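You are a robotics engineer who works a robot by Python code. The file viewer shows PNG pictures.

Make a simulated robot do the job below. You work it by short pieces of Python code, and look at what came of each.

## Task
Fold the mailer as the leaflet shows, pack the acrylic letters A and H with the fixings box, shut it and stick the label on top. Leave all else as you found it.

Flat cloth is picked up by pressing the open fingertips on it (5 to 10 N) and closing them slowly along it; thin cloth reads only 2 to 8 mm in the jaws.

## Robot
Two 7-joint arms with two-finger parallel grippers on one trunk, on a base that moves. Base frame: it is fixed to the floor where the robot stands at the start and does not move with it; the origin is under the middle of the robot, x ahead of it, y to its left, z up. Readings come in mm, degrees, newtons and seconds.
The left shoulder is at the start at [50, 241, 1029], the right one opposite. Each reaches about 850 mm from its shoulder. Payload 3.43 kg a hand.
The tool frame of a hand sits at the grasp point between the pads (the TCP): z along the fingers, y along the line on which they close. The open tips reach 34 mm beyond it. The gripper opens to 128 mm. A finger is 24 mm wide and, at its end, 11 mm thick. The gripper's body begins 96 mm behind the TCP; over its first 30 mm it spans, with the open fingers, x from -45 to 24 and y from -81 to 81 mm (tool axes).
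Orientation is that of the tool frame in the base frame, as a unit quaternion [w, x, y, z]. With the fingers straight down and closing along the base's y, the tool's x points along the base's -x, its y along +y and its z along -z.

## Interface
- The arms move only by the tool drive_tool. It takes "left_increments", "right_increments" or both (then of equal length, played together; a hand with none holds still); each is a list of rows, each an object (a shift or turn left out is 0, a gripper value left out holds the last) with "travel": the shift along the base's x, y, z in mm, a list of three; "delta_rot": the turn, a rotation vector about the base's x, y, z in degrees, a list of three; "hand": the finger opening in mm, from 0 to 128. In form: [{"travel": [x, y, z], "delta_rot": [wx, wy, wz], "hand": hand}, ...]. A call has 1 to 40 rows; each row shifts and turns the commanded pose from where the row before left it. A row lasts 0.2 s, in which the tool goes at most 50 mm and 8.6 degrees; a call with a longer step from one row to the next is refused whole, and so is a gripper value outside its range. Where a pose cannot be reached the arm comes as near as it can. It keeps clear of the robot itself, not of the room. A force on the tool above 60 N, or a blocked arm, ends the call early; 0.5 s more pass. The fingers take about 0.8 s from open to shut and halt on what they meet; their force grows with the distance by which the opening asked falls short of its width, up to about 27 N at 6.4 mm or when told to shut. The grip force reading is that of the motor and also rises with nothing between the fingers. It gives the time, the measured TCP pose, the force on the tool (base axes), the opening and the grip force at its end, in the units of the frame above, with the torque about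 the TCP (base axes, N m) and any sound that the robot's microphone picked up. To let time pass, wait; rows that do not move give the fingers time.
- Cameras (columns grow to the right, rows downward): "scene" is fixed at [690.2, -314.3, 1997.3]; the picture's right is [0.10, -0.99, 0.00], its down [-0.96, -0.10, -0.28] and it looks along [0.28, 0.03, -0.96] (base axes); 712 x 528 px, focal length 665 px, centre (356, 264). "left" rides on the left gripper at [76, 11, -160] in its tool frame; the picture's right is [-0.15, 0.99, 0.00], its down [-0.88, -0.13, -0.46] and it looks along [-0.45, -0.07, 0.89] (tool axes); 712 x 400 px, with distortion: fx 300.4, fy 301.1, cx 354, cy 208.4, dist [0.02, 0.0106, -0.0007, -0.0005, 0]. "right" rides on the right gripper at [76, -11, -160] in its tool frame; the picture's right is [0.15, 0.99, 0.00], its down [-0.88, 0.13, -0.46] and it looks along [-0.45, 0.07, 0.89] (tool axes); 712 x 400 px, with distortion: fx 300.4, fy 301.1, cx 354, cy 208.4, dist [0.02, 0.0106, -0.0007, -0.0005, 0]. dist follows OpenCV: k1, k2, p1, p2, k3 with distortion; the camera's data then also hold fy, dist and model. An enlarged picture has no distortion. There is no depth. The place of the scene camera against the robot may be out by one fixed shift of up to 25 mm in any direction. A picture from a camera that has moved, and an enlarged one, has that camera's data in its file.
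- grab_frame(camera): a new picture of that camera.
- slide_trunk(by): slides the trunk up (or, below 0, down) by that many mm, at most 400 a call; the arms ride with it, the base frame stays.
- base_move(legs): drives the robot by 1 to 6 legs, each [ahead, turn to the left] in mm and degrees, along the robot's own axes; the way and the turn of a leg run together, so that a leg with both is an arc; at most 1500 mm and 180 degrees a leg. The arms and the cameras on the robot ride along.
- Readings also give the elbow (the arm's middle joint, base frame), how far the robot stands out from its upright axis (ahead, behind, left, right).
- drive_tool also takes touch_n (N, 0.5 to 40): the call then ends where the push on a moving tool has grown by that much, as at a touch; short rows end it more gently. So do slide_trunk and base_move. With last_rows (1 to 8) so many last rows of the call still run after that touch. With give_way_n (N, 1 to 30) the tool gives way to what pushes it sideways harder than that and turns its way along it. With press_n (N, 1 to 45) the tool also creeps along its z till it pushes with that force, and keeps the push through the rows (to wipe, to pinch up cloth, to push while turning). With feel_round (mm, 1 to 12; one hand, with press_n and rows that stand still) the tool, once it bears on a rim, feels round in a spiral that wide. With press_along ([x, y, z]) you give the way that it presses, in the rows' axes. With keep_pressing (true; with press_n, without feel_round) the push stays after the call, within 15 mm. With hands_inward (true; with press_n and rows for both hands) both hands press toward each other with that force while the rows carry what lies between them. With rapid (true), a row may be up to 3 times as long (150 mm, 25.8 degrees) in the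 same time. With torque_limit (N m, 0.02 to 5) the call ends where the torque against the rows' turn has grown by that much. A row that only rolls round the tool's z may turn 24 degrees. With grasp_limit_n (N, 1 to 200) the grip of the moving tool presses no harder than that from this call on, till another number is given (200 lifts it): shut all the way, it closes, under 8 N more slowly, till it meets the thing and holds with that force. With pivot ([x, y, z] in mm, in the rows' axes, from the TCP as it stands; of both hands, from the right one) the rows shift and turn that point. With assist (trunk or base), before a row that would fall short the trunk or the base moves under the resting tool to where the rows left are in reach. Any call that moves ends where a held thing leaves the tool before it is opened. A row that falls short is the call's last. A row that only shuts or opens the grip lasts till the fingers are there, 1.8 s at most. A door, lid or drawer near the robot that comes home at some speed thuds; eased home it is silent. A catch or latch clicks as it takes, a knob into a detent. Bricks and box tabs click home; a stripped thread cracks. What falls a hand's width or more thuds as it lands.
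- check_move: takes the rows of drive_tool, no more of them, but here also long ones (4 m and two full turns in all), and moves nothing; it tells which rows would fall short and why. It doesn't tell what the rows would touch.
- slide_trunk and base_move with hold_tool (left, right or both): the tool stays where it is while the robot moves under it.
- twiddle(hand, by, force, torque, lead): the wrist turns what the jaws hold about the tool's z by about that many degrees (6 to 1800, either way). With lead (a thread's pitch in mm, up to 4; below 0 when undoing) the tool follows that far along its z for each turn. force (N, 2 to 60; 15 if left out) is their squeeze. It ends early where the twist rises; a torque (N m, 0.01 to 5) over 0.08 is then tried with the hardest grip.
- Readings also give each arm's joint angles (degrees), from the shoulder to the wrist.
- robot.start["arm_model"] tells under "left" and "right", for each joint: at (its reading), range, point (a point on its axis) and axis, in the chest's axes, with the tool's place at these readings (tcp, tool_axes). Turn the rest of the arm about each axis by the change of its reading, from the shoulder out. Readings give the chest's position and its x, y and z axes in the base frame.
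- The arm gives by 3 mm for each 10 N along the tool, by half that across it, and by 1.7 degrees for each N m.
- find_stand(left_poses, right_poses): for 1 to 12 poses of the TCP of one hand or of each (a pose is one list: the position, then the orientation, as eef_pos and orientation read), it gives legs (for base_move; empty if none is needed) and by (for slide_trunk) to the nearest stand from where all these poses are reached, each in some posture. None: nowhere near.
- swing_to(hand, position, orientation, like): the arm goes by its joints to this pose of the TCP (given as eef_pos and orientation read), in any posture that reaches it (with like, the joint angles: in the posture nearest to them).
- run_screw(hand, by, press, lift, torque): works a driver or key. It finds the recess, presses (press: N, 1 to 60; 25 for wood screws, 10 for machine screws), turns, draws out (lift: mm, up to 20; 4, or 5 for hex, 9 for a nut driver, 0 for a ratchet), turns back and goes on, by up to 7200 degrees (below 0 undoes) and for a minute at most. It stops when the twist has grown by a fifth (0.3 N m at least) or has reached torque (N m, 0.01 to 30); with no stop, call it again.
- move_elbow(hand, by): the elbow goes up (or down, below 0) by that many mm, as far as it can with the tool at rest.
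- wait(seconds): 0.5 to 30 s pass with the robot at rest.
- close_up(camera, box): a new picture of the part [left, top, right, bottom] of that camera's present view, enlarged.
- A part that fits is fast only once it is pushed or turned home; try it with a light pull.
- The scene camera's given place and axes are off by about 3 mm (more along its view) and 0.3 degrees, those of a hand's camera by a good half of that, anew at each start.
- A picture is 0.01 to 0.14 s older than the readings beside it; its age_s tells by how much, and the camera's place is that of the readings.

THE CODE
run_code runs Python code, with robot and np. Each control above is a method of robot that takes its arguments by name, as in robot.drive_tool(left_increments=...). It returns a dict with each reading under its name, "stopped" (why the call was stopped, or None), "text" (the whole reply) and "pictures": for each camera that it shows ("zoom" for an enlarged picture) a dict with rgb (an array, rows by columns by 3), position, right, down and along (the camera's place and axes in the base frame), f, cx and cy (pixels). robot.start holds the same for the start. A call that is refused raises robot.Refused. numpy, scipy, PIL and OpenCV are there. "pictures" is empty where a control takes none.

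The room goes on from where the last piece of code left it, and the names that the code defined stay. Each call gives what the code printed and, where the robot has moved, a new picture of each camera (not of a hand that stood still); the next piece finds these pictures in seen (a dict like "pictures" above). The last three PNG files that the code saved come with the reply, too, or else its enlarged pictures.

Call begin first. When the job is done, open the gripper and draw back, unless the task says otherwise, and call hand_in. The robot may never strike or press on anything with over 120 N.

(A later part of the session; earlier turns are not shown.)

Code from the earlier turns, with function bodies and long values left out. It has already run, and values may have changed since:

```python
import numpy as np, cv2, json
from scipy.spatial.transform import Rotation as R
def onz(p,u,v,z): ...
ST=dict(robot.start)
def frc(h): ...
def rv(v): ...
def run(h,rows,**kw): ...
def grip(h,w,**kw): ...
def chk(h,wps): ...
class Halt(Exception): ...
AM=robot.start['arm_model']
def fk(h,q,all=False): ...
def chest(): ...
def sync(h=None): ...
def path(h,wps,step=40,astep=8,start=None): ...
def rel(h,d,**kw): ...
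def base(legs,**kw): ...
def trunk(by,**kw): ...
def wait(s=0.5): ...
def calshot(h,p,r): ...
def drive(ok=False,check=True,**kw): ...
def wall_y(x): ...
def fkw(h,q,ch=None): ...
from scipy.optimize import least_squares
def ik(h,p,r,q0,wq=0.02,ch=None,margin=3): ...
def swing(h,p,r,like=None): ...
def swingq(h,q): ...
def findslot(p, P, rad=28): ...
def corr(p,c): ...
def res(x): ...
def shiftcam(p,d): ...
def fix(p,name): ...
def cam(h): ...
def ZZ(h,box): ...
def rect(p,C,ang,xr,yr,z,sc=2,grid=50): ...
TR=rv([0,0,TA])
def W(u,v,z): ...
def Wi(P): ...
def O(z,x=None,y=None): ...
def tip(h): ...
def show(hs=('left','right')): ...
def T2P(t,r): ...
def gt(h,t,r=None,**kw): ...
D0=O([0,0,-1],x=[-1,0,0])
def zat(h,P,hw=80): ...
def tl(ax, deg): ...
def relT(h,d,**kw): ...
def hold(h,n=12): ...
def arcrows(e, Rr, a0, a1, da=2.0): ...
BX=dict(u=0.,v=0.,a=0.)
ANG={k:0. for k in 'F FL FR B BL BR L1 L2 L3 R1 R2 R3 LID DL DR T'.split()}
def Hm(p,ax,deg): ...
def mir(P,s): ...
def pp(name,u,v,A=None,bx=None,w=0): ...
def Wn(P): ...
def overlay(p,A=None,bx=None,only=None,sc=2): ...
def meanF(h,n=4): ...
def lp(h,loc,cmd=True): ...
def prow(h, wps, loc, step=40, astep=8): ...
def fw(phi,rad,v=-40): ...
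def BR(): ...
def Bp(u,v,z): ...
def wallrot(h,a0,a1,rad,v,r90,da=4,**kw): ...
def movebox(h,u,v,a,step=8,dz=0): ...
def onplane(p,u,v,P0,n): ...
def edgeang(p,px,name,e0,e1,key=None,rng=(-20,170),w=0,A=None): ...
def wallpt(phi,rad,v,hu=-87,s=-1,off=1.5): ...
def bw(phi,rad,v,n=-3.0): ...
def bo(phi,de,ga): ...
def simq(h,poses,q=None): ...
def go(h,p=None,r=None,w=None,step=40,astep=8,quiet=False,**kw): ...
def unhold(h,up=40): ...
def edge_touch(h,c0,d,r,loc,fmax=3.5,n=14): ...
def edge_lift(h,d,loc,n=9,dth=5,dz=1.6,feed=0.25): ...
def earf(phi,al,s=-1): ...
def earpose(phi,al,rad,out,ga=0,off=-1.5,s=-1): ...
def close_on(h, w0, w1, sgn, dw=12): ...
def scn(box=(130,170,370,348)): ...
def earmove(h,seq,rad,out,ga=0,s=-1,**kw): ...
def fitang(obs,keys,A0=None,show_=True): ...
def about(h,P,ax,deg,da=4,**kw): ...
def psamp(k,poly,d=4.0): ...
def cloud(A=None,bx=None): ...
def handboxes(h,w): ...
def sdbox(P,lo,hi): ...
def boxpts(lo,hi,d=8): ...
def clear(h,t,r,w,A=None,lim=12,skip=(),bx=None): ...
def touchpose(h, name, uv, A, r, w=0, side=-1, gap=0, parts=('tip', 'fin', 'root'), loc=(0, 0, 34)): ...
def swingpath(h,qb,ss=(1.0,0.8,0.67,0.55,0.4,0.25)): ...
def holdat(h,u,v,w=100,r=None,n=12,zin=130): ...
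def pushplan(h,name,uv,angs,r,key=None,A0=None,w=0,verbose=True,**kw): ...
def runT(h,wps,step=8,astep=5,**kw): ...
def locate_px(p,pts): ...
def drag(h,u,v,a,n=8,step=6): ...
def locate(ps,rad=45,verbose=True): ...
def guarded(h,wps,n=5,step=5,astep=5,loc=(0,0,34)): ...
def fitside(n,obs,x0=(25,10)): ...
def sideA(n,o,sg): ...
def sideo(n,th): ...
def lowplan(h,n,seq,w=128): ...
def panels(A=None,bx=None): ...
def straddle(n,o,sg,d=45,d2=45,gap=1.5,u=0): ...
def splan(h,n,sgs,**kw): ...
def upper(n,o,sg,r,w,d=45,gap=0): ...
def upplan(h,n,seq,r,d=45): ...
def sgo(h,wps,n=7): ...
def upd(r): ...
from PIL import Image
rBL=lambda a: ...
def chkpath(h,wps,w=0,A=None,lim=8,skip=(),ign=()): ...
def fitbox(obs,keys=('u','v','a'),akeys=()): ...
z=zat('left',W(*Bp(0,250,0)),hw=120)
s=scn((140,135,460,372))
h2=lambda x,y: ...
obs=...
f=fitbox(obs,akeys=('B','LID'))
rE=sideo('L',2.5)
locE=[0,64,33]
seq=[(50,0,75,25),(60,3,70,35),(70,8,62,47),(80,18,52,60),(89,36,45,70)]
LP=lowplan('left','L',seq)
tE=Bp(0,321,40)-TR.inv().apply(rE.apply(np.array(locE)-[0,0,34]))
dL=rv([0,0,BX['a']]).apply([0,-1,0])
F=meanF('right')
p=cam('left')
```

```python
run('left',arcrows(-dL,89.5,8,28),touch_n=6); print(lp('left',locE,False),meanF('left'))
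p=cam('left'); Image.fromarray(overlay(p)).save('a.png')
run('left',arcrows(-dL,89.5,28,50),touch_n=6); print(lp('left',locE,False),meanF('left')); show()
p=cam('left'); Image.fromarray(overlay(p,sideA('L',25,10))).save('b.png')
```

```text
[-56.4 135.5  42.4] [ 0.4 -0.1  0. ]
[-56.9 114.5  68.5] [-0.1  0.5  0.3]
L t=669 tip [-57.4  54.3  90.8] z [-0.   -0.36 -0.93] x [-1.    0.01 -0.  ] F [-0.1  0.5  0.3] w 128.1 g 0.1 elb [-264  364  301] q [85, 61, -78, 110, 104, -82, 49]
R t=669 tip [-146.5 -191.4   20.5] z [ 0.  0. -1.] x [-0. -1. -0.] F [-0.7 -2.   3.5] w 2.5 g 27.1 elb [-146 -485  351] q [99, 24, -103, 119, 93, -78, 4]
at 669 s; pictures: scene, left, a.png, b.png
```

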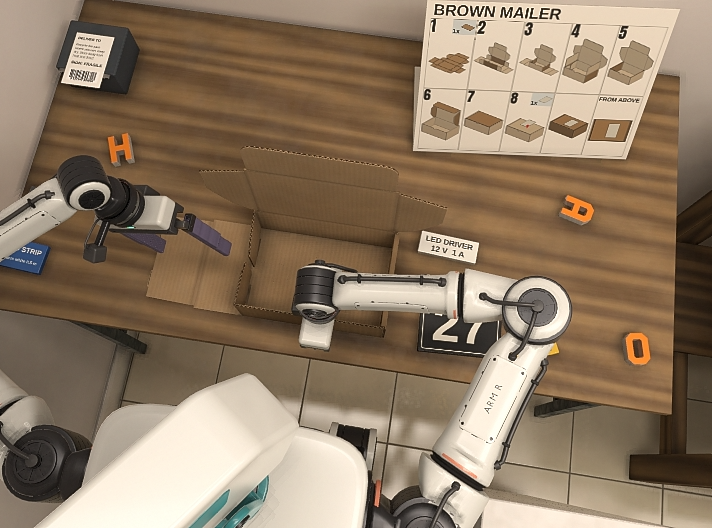

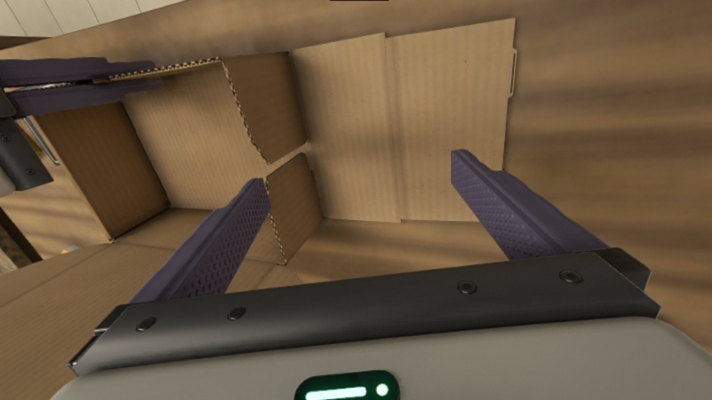

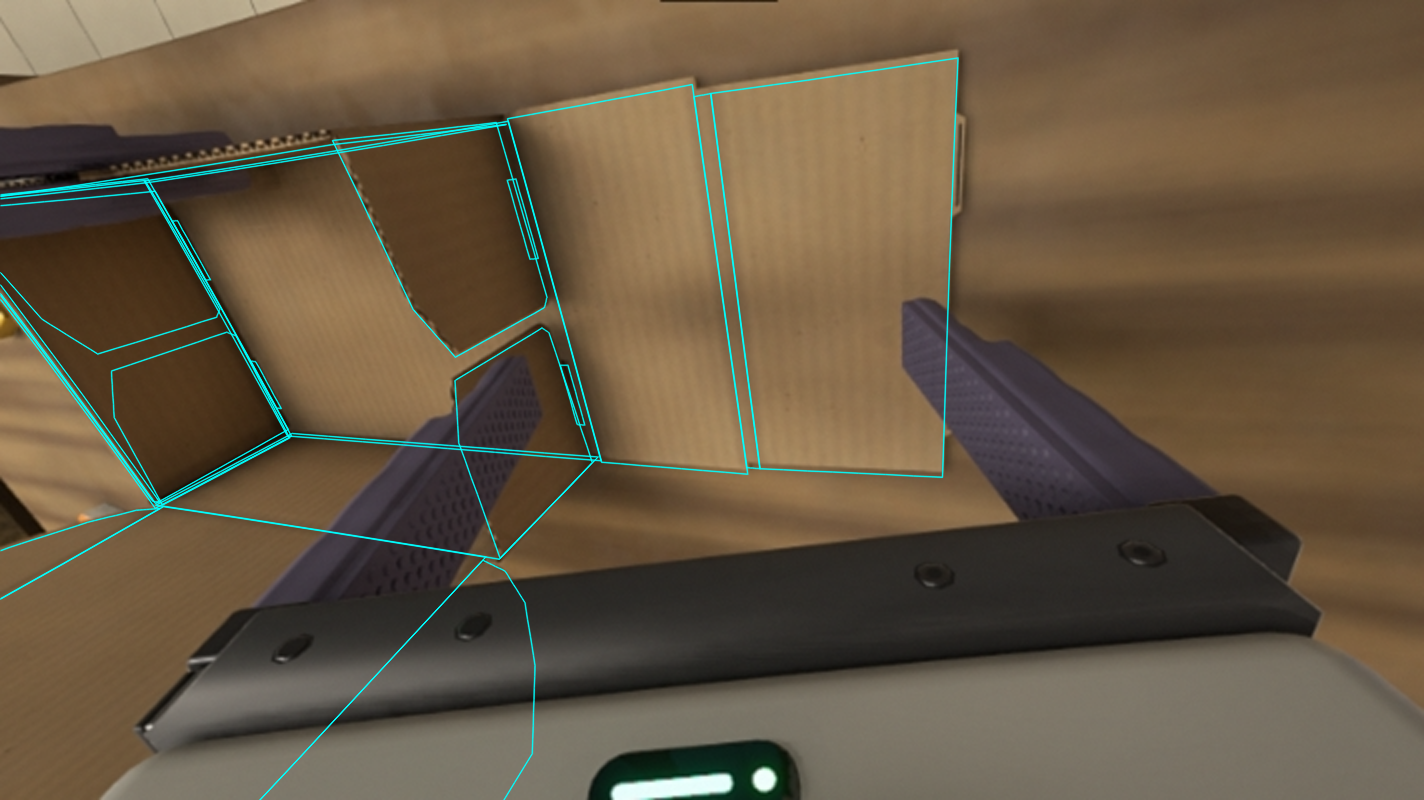

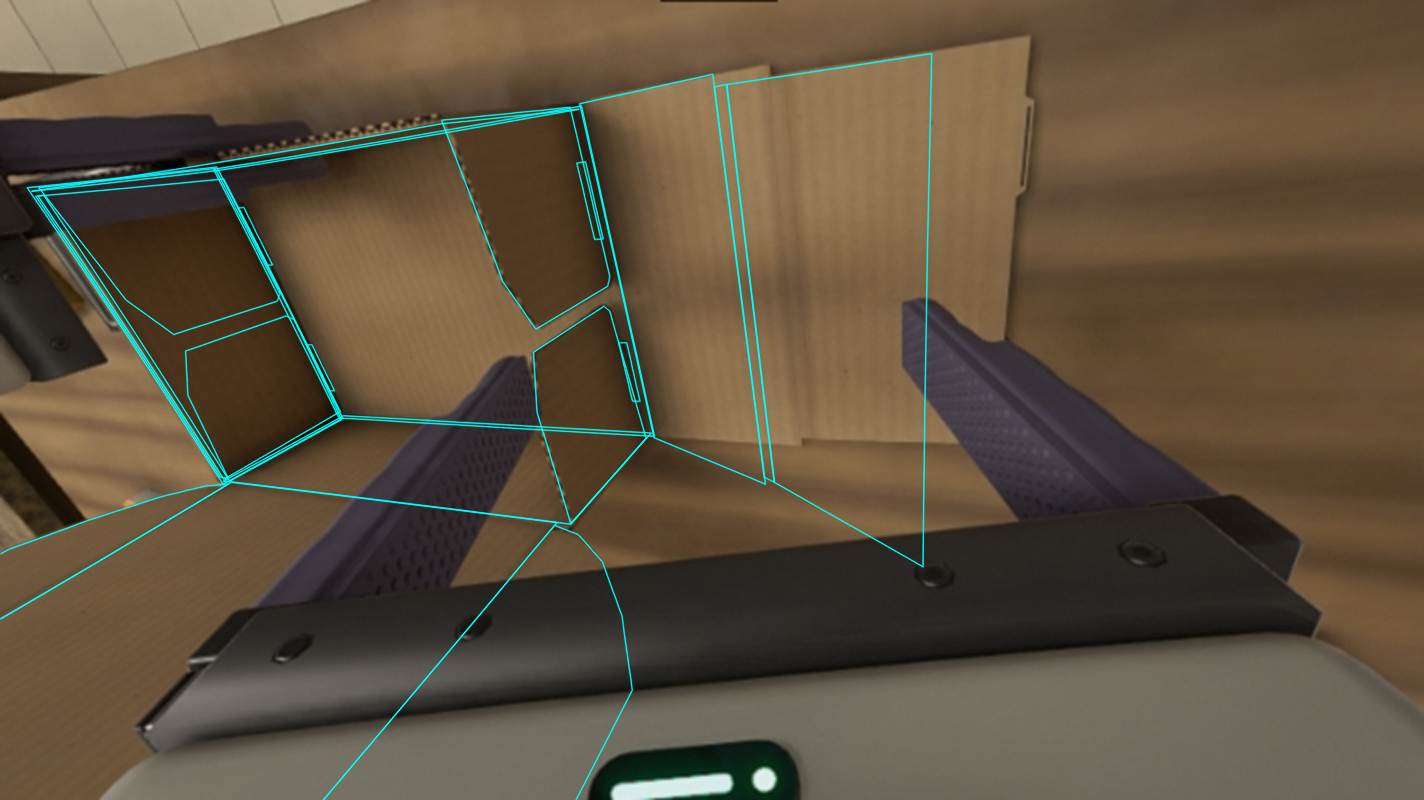

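```python
r25=sideo('L',24)
def fin(c,r,loc=locE): return np.array(c)-TR.inv().apply(r.apply(np.array(loc)-[0,0,34]))
wp=[(fin(Bp(0,326,60),r25),r25),(fin(Bp(0,326,7),r25),r25)]
chkpath('left',wp,w=128)
runT('left',wp[:1],step=15)
relT('right',[0,0,1.0])
about('right',Bp(0,-135,-3),[1,0,0],3.0,da=1)
print(meanF('right'))
p=cam('left'); Image.fromarray(overlay(p)).save('a.png')
```

```text
[-57. 103.  85.] [ 82  68 -77 108 108 -81  39] err 0.0 elb [-300.  385.  298.] {}
[-57. 103.  32.] [ 77  68 -80 108 104 -74  36] err 0.0 elb [-303.  385.  285.] {'table/tip+': 4.6}
elbow v range 373.0 386.0
L t=670 tip [-56.9 103.6  86. ] z [-0.   -0.41 -0.91] x [-1.    0.01 -0.  ] F [ 1.1  0.5 -0.3] w 128.1 g 0.2 elb [-301  385  303] q [83, 69, -78, 108, 108, -81, 38]
R t=670 tip [-146.5 -191.4   20.5] z [ 0.  0. -1.] x [-0. -1. -0.] F [-0.2  1.9  3.6] w 2.5 g 27.0 elb [-148 -486  351] q [99, 24, -103, 119, 92, -78, 4]
R t=671 tip [-145.  -192.8   25.7] z [ 0.    0.05 -1.  ] x [-0.   -1.   -0.05] F [0.3 0.  2. ] w 2.5 g 27.2 elb [-153 -499  349] q [98, 27, -102, 121, 92, -76, 3]
  torque [-0.21, 0.01, -0.07]
[-0.2 -0.8 -0.5]
at 672 s; pictures: scene, right, left, a.png
```

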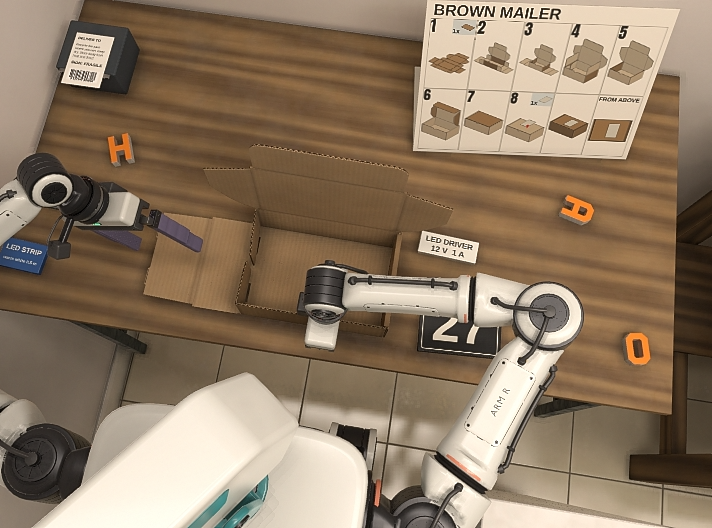

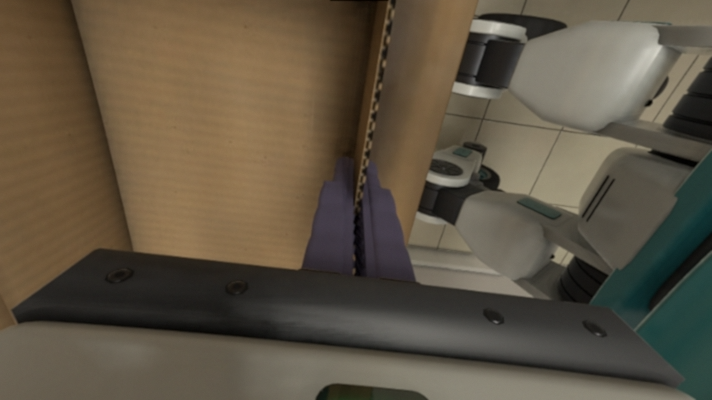

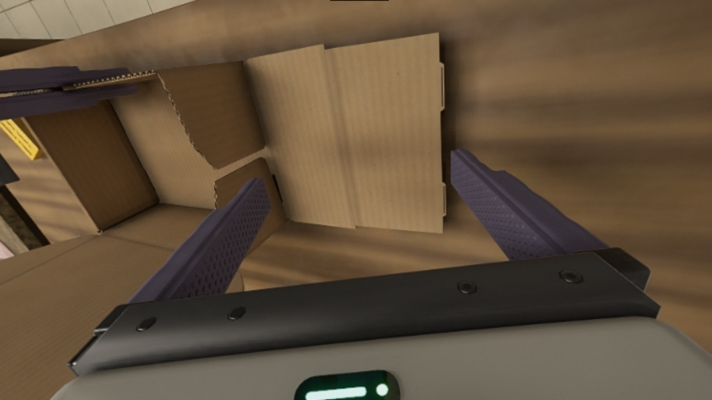

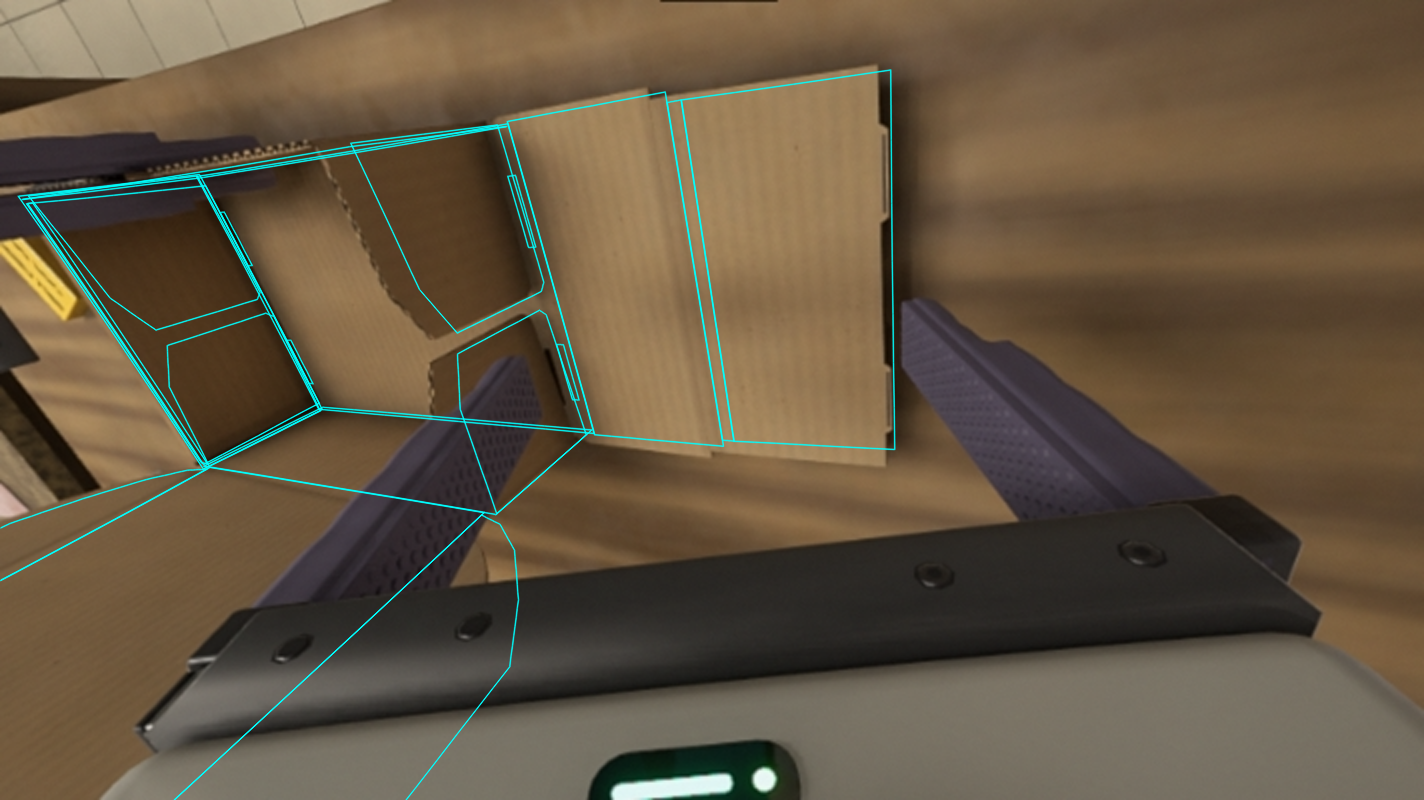

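```python
for zz in (0,5,10,15,20,25):
    a=Wi(onz(p,877/2,65/2,782+zz)); b=Wi(onz(p,885/2,465/2,782+zz)); print(zz,a,b,np.linalg.norm(a-b).round(1))
guarded('left',[(fin(Bp(0,324,5),r25),r25)],n=3,step=8)
for i in range(22):
    relT('left',dL*1.0,quiet=True); F=meanF('left',3)
    if F@dL<-2.0: break
print(i,lp('left',locE,False),F)
p=cam('left'); Image.fromarray(overlay(p)).save('a.png')
```

```text
0 [-139.9  146.3   -0. ] [ 34.2 145.9  -0. ] 174.1
5 [-139.8  147.2    5. ] [ 30.9 146.8   5. ] 170.7
10 [-139.8  148.1   10. ] [ 27.6 147.6  10. ] 167.4
15 [-139.7  149.    15. ] [ 24.3 148.5  15. ] 164.0
20 [-139.7  149.8   20. ] [ 21.1 149.4  20. ] 160.7
25 [-139.6  150.7   25. ] [ 17.8 150.3  25. ] 157.4
L t=675 tip [-56.8 100.3  29.7] z [-0.   -0.41 -0.91] x [-1.    0.01 -0.  ] F [-1.2  0.9 -0.7] w 128.1 g 0.0 elb [-302  384  283] q [76, 68, -80, 108, 103, -74, 36]
15 [-57.8 143.8   5.5] [0.6 2.3 0.6]
at 693 s; pictures: scene, left, a.png
```

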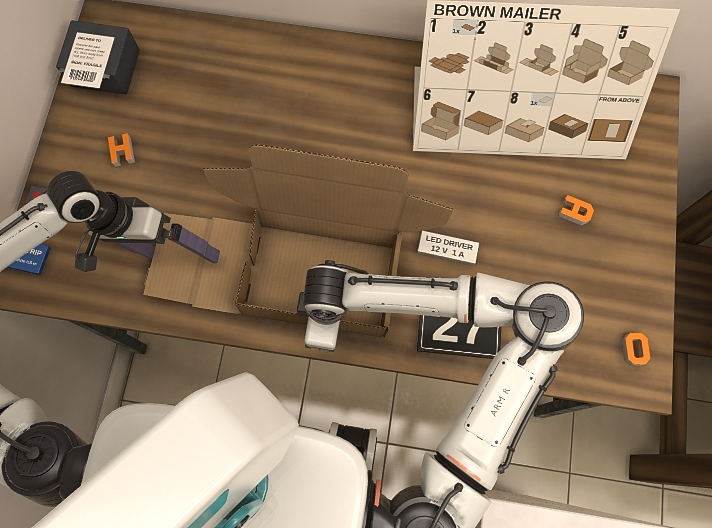

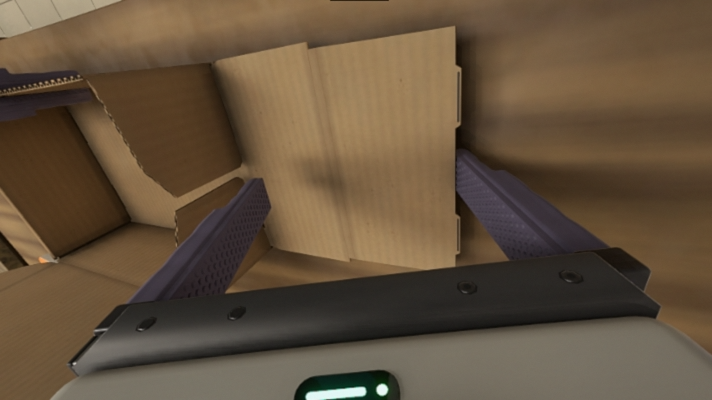

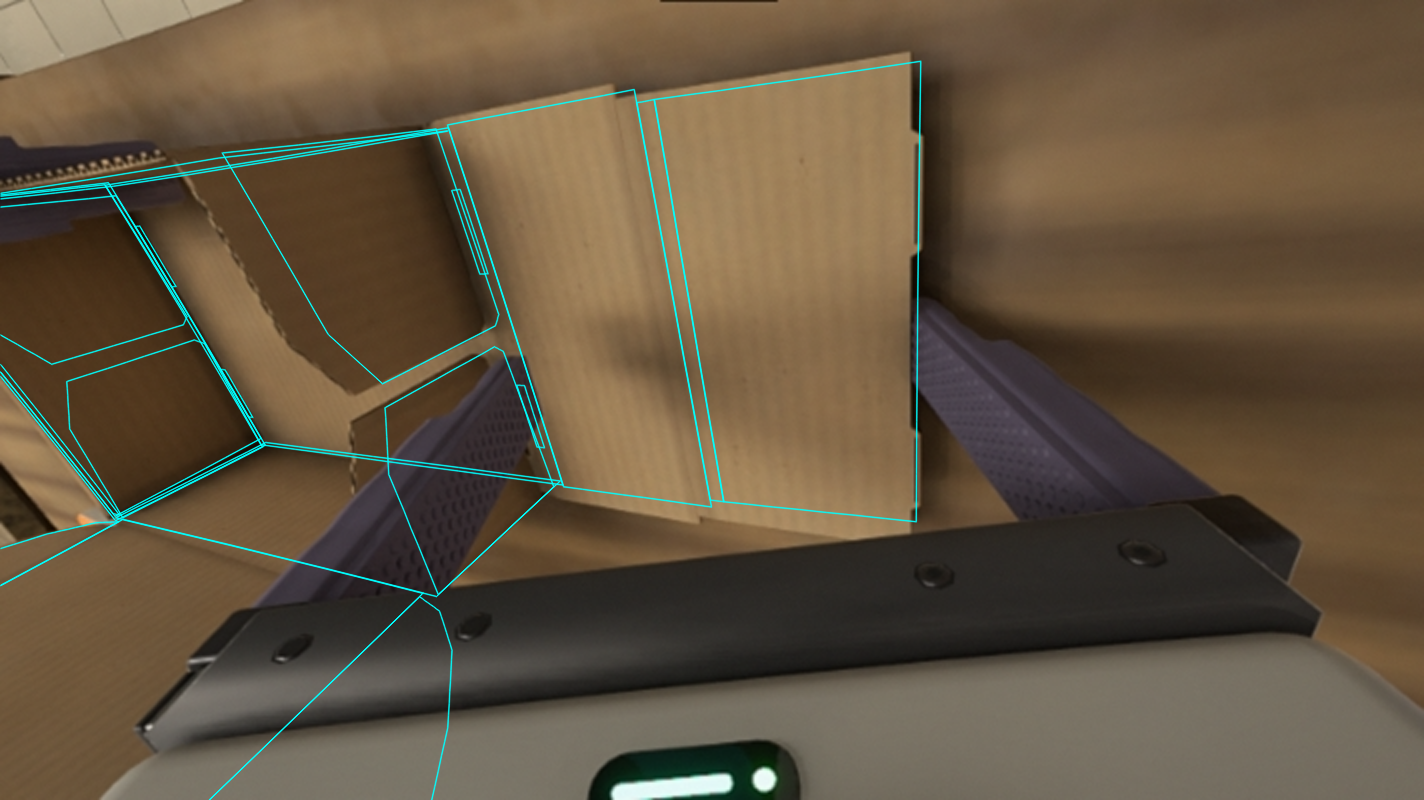

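```python
run('left',arcrows(-dL,89.5,8,26),touch_n=6); print(lp('left',locE,False),TR.inv().apply(frc('left')))
about('right',Bp(0,-135,-3),[1,0,0],-3.0,da=1.5); relT('right',[0,0,-2.0])
run('left',arcrows(-dL,89.5,26,46),touch_n=6); print(lp('left',locE,False),meanF('left')); show()
p=cam('left'); Image.fromarray(overlay(p,sideA('L',20,10))).save('b.png')
```

```text
[-57.5 136.1  31.9] [1.  3.7 1. ]
R t=696 tip [-145.3 -190.5   21.2] z [ 0.  0. -1.] x [-0. -1. -0.] F [-0.6 -1.9 -1.1] w 2.5 g 26.9 elb [-145 -488  351] q [98, 24, -103, 119, 92, -78, 4]
  torque [0.11, 0.01, -0.23]
R t=697 tip [-145.3 -190.8   21.2] z [ 0.  0. -1.] x [-0. -1. -0.] F [-1.9 -1.6  6.3] w 2.5 g 27.0 elb [-145 -488  351] q [98, 24, -103, 119, 92, -78, 4]
[-57.  118.4  57. ] [-0.5  2.4  0.2]
L t=700 tip [-57.1  59.5  82.2] z [-0.   -0.41 -0.91] x [-1.    0.01  0.  ] F [-0.5  2.4  0.2] w 128.1 g 0.1 elb [-274  373  299] q [84, 63, -79, 110, 106, -78, 46]
R t=700 tip [-145.3 -190.8   21.2] z [ 0.  0. -1.] x [-0. -1. -0.] F [ 0.3 -1.4  6.8] w 2.5 g 27.0 elb [-148 -487  353] q [99, 24, -103, 119, 92, -78, 4]
at 700 s; pictures: scene, right, left, b.png
```

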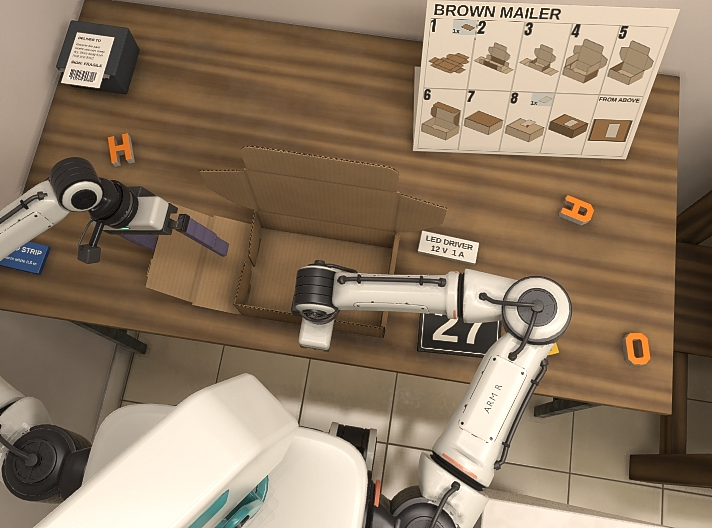

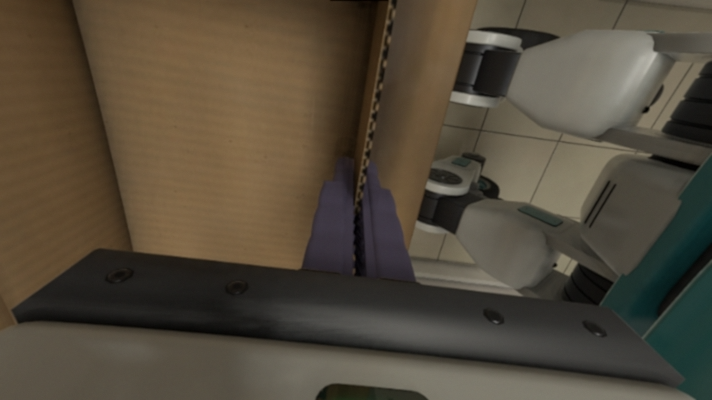

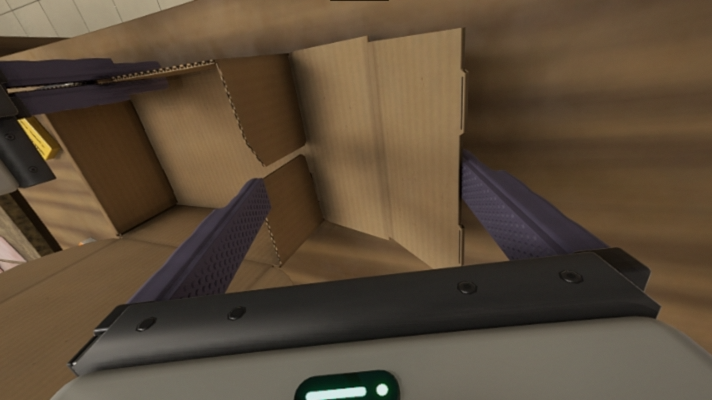

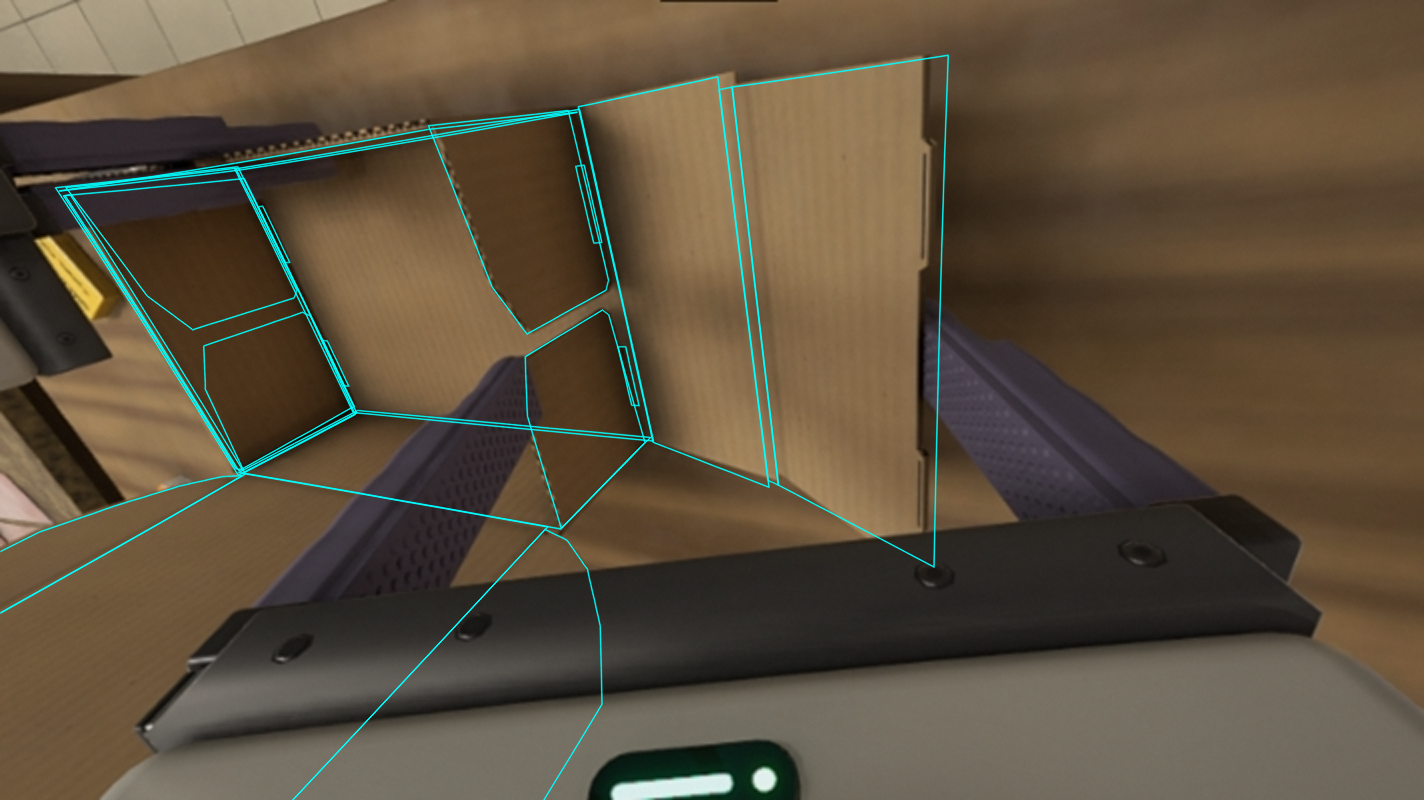

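```python
x=fitside('L',[(p,h2(734,71),'L1',-88,222),(p,h2(922,56),'L3',-81,315),(p,h2(783,482),'L1',88,222)])
seq=[(22,26,70,28),(32,27,68,34),(45,28,64,42),(58,29,58,51),(70,31,52,60),(80,33,48,66),(89,36,45,70)]
LP=lowplan('left','L',seq)
for t,r in LP: print(t, (t+TR.inv().apply(r.apply([0,64,0])))-[BX['u'],BX['v'],0])
chkpath('left',LP,w=128,skip=('L1','L2','L3'))
guarded('left',LP[:4],n=6)
p=cam('left'); Image.fromarray(overlay(p,sideA('L',58,29))).save('b.png')
```

```text
outer 13.9 sigma 25.2 [-0.2  1.4  0.3  1.5 -1.8 -2.5]
[-57.1  51.4 113.8] [  0.9 272.3  83.7]
[-57.1  32.4 143.4] [  0.8 249.9 107.6]
[-57.2   8.  170.3] [  0.7 220.  127.5]
[-57.3 -19.1 187.5] [  0.6 185.7 137.7]
[-57.4 -40.2 194.9] [  0.5 156.2 139.5]
[-57.4 -59.3 195.4] [  0.4 131.2 136.9]
[-57.5 -75.4 192.5] [  0.4 110.9 132.3]
[-57.  51. 114.] [ 86  64 -77 109 111 -79  45] err 0.0 elb [-279.  375.  303.] {}
[-57.  32. 143.] [ 86  64 -74 109 116 -78  44] err 0.0 elb [-279.  375.  305.] {}
[-57.   8. 170.] [ 85  64 -72 108 122 -74  43] err 0.0 elb [-281.  376.  302.] {}
[-57. -19. 187.] [ 81  65 -70 109 128 -67  39] err 0.0 elb [-284.  377.  293.] {}
[-57. -40. 195.] [ 75  65 -69 109 134 -61  33] err 0.0 elb [-288.  379.  280.] {}
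[-57. -59. 195.] [ 71  64 -68 109 138 -56  29] err 0.0 elb [-287.  377.  268.] {}
[-57. -75. 192.] [ 67  63 -67 110 140 -52  25] err 0.0 elb [-284.  373.  257.] {}
elbow v range 373.0 379.0
L t=706 tip [-56.7 -18.1 186.7] z [-0.   -0.78 -0.63] x [-1.  0. -0.] F [ 0.1  1.  -0.5] w 128.1 g 0.0 elb [-284  378  295] q [80, 65, -70, 109, 128, -67, 39]
at 706 s; pictures: scene, left, b.png
```

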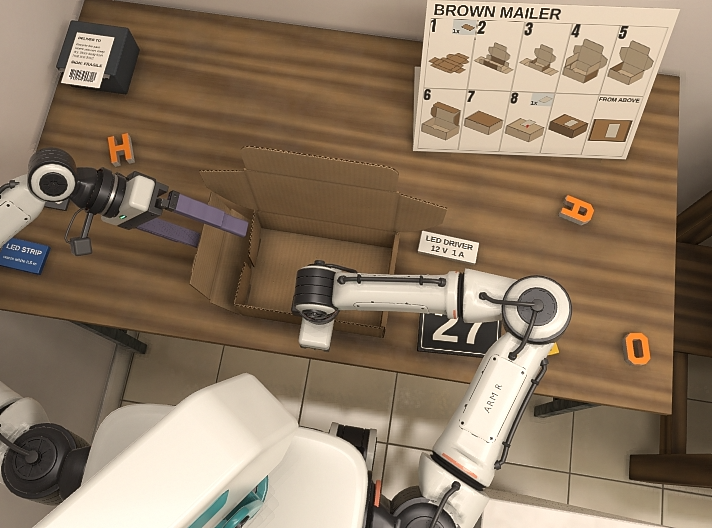

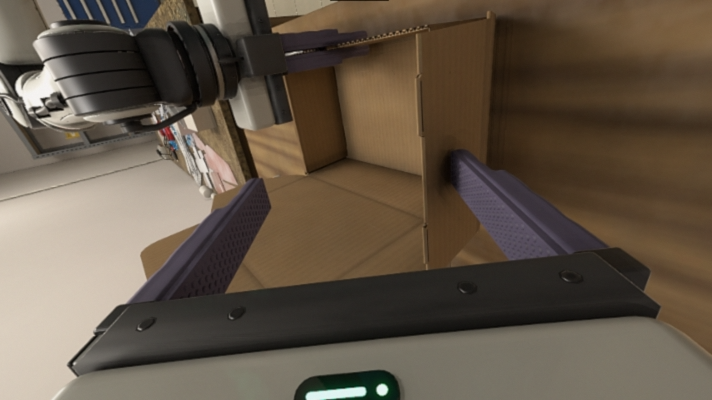

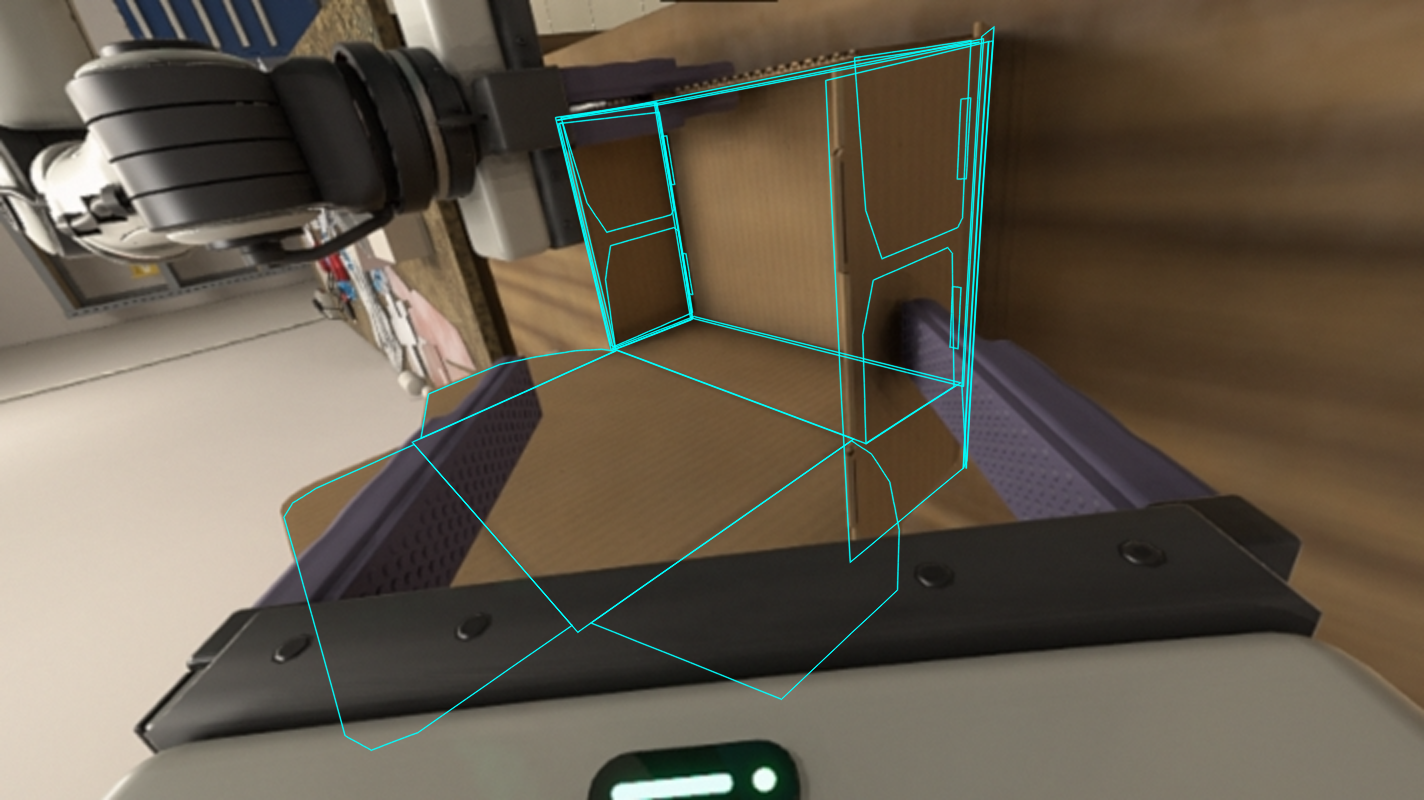

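```python
guarded('left',LP[4:],n=6)
print(meanF('left')); show('right')
p=cam('left'); Image.fromarray(overlay(p,sideA('L',89,36))).save('b.png')
s=scn((140,135,460,372)); Image.fromarray(overlay(s,sideA('L',89,36))).save('c.png')
```

```text
L t=709 tip [-57.8 -74.2 194.1] z [-0.01 -0.94 -0.35] x [-1.    0.01  0.  ] F [ 0.6  4.3 -1.4] w 128.1 g 0.0 elb [-284  373  257] q [66, 63, -66, 110, 140, -52, 25]
[ 1.3  3.5 -0.4]
R t=710 tip [-145.1 -191.    21.1] z [ 0.  0. -1.] x [-0. -1. -0.] F [-0.6 -0.8  6.8] w 2.5 g 26.8 elb [-145 -486  354] q [98, 24, -103, 119, 92, -78, 4]
at 710 s; pictures: scene, left, b.png, c.png
```

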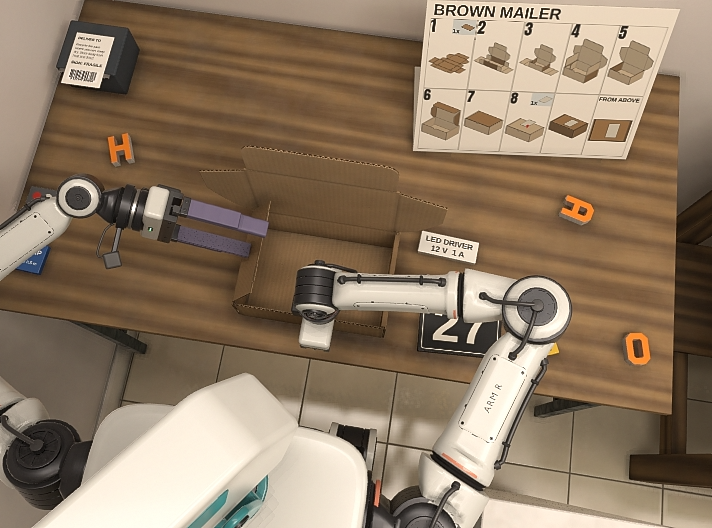

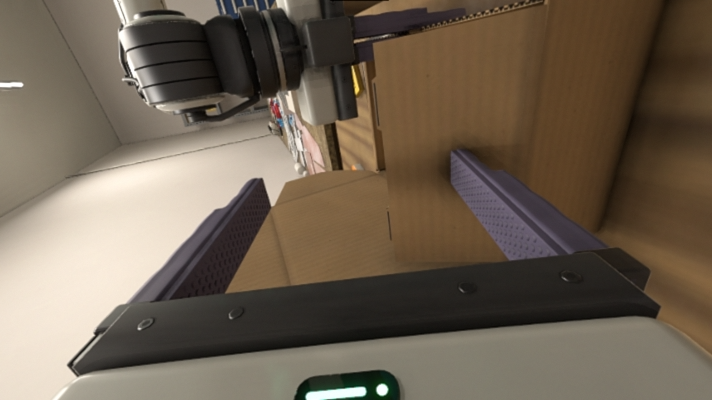

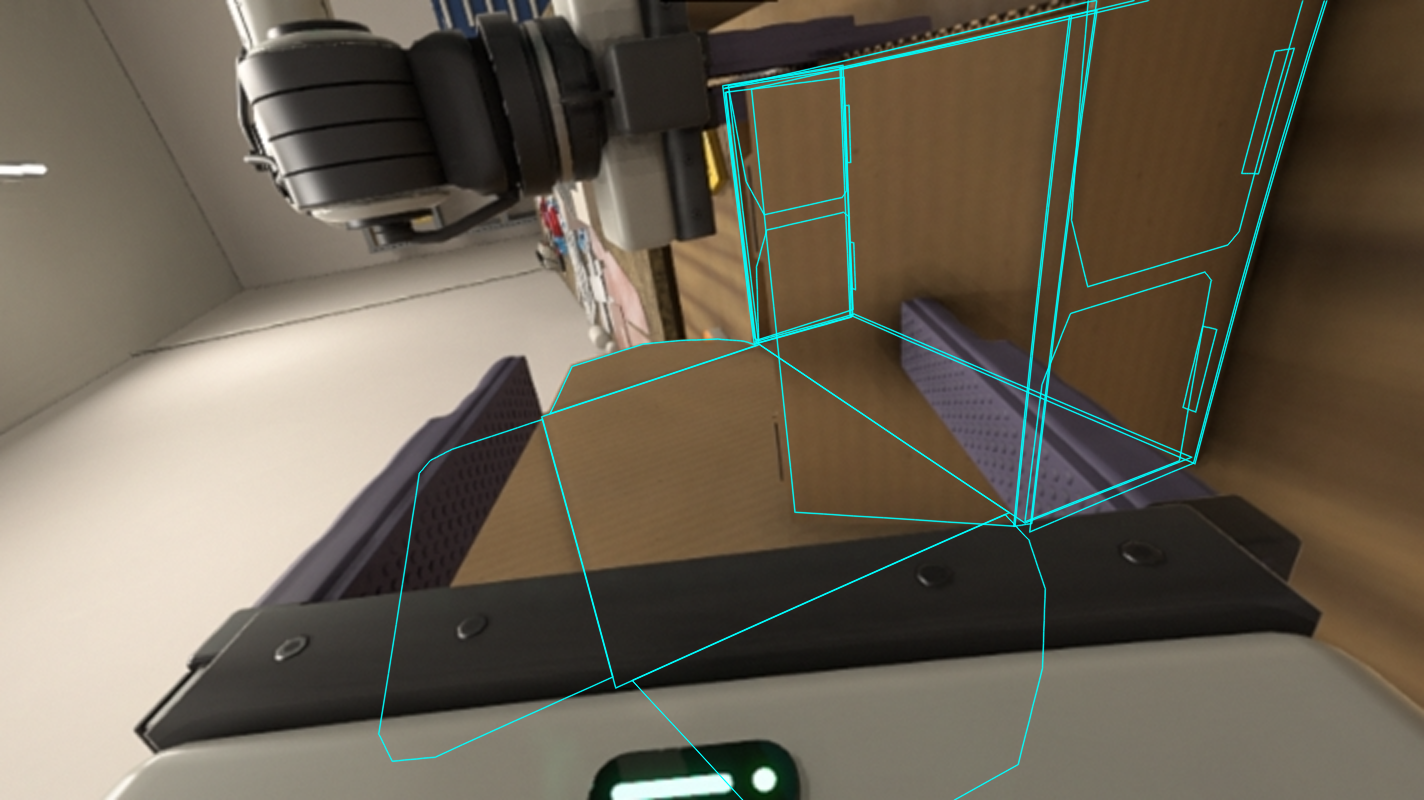

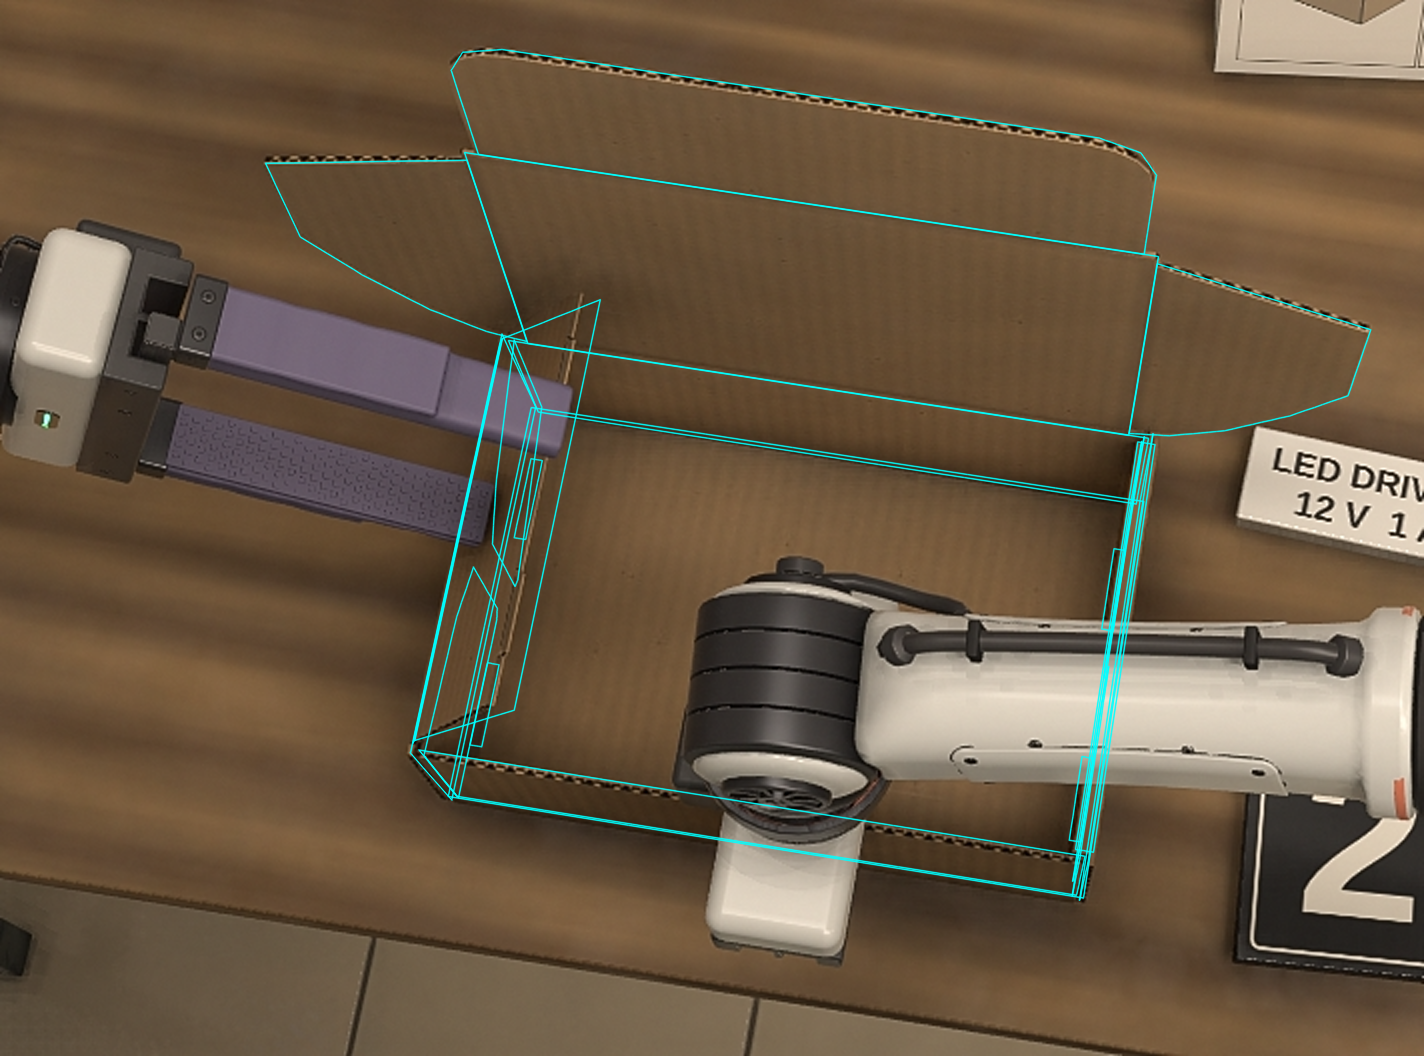

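```python
BX.update(u=-59.0,v=-163.4,a=-0.1)
r73=sideo('L',73); r66=sideo('L',66)
UP=upplan('left','L',[(52,0,36),(60,5,52),(70,9,70),(80,14,86),(88,22,95)],r73)
# withdrawal: back along the pushing path, a little outside it
WD=lowplan('left','L',[(80,28,48,66),(70,18,50,60),(60,5,52,55),(52,0,55,55)])
chkpath('left',WD+UP,w=128,skip=('L1','L2','L3'))
print(ST['chest position'], ST['left_joint angles'])
```

```text
52 0 [-58.6  70.1  85.3] []
60 5 [-58.6  51.6  93.5] []
70 9 [-58.7  26.6  97.6] []
80 14 [-58.7  -1.   96.2] []
88 22 [-58.8 -27.6  90.7] []
[-59. -54. 197.] [ 69  65 -66 110 138 -56  28] err 0.0 elb [-292.  378.  268.] {}
[-59. -28. 193.] [ 73  67 -66 109 135 -62  32] err 0.0 elb [-297.  382.  280.] {}
[-59.   5. 180.] [ 74  69 -67 107 132 -67  31] err 0.0 elb [-307.  388.  286.] {}
[-59.  27. 168.] [ 72  72 -67 106 134 -69  26] err 0.0 elb [-319.  393.  285.] {}
[-59.  70.  85.] [ 51  72 -68  90 156 -70 -11] err 0.0 elb [-339.  394.  249.] {}
[-59.  52.  93.] [ 52  72 -68  93 155 -67  -8] err 0.0 elb [-337.  393.  249.] {}
[-59.  27.  98.] [ 53  71 -69  96 154 -63  -6] err 0.0 elb [-331.  391.  246.] {}
[-59.  -1.  96.] [ 53  69 -69  99 152 -59  -3] err 0.0 elb [-322.  386.  240.] {}
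[-59. -28.  91.] [ 54  66 -70 101 150 -54  -2] err 0.0 elb [-312.  379.  233.] {}
elbow v range 375.0 398.0
[597.0, -164.3, 1094.9] [66.2, 63.1, -65.7, 109.7, 139.4, -52.5, 25.3]
at 710 s; pictures: none, as the robot has not moved
```

```python
def ikz(h,t,r,ez,q0=None,margin=3):
    lo=np.array(AM[h]['range'])[:,0]+margin; hi=np.array(AM[h]['range'])[:,1]-margin; Rm=r.as_matrix(); p_=T2P(t,r)
    q0=np.array(ST[h+'_joint angles'],float) if q0 is None else q0
    def f(q):
        T,A,P,_=fkw(h,q); return np.r_[T-p_,200*R.from_matrix(A@Rm.T).as_rotvec(),0.3*(Wi(P[3])[2]-ez),0.002*(q-q0)]
    s=least_squares(f,np.clip(q0,lo+.01,hi-.01),bounds=(lo,hi)); return s.x,np.linalg.norm(s.fun[:6]),Wi(fkw(h,s.x)[2][3])
print(np.array(AM['left']['range']))
for t,r in (LP[-1],UP[0][:2]):
    for ez in (140,180,220,260,320,380,420,460):
        q,e,el=ikz('left',t,r,ez); print(ez,np.round(q).astype(int),round(e,1),np.round(el))
    print()
```

```text
[[ -66.  170.]
 [ -23.  147.]
 [-147.  147.]
 [   2.  144.]
 [-164.  164.]
 [-115.  115.]
 [-172.  172.]]
140 [ 36  44 -22 110 114 -73  43] 0.0 [-282.  315.  140.]
180 [ 43  53 -34 110 122 -65  38] 0.0 [-285.  344.  180.]
220 [ 53  59 -49 110 131 -58  32] 0.0 [-286.  362.  220.]
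260 [ 67  63 -67 110 141 -52  24] 0.0 [-285.  373.  260.]
320 [  94   65 -100  110  158  -46   11] 0.0 [-281.  376.  320.]
380 [ 103   64 -110  111  161  -44    9] 6.3 [-280.  374.  341.]
420 [ 107   63 -113  111  161  -43   10] 11.4 [-280.  373.  350.]
460 [ 110   63 -116  112  161  -42   11] 16.4 [-280.  371.  359.]

140 [ 17  54 -13  90 127 -85   9] 0.0 [-357.  351.  140.]
180 [ 23  62 -27  90 138 -78   2] 0.0 [-355.  374.  180.]
220 [ 36  69 -48  90 148 -73  -5] 0.0 [-347.  389.  220.]
260 [ 59  73 -78  90 159 -69 -13] 0.0 [-335.  395.  260.]
320 [ 69  74 -90  91 161 -67 -14] 6.2 [-333.  396.  276.]
380 [ 76  74 -97  93 161 -66 -14] 13.1 [-332.  398.  286.]
420 [  82   75 -102   94  161  -65  -13] 17.8 [-332.  398.  294.]
460 [  87   75 -108   95  161  -64  -13] 22.6 [-332.  398.  301.]
at 710 s; pictures: none, as the robot has not moved
```

```python
upd(robot.move_elbow(hand='left',by=-70)); show('left')
chkpath('left',WD+UP,w=128,skip=('L1','L2','L3'))
runT('left',WD,step=10)
p=cam('left'); Image.fromarray(overlay(p,sideA('L',60,5))).save('b.png')
```

```text
L t=711 tip [-57.8 -74.6 194.3] z [-0.   -0.94 -0.35] x [-1.  0. -0.] F [2.1 2.9 0.4] w 128.1 g 0.1 elb [-285  346  188] q [45, 54, -37, 110, 124, -63, 37]
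[-59. -54. 197.] [ 48  57 -37 110 124 -67  39] err 0.0 elb [-287.  358.  203.] {}
[-59. -28. 193.] [ 51  59 -38 109 122 -72  41] err 0.0 elb [-288.  365.  218.] {}
[-59.   5. 180.] [ 52  62 -38 108 122 -77  39] err 0.0 elb [-298.  373.  228.] {}
[-59.  27. 168.] [ 49  65 -37 106 124 -77  34] err 0.0 elb [-312.  381.  231.] {}
[-59.  70.  85.] [ 26  64 -32  90 140 -76   1] err 0.0 elb [-353.  380.  190.] {}
[-59.  52.  93.] [ 27  64 -32  93 139 -74   3] err 0.0 elb [-350.  379.  189.] {}
[-59.  27.  98.] [ 28  62 -33  97 137 -70   7] err 0.0 elb [-345.  375.  184.] {}
[-59.  -1.  96.] [ 29  60 -35  99 135 -67   9] err 0.0 elb [-337.  369.  176.] {}
[-59. -28.  91.] [ 30  57 -37 101 132 -63  12] err 0.0 elb [-329.  361.  166.] {}
elbow v range 354.0 387.0
L t=714 tip [-59.8  27.2 169. ] z [-0.   -0.82 -0.57] x [-1.  0. -0.] F [ 0.1 -0.2  0.4] w 128.1 g 0.0 elb [-314  381  231] q [48, 65, -36, 106, 124, -78, 34]
at 714 s; pictures: scene, left, b.png
```

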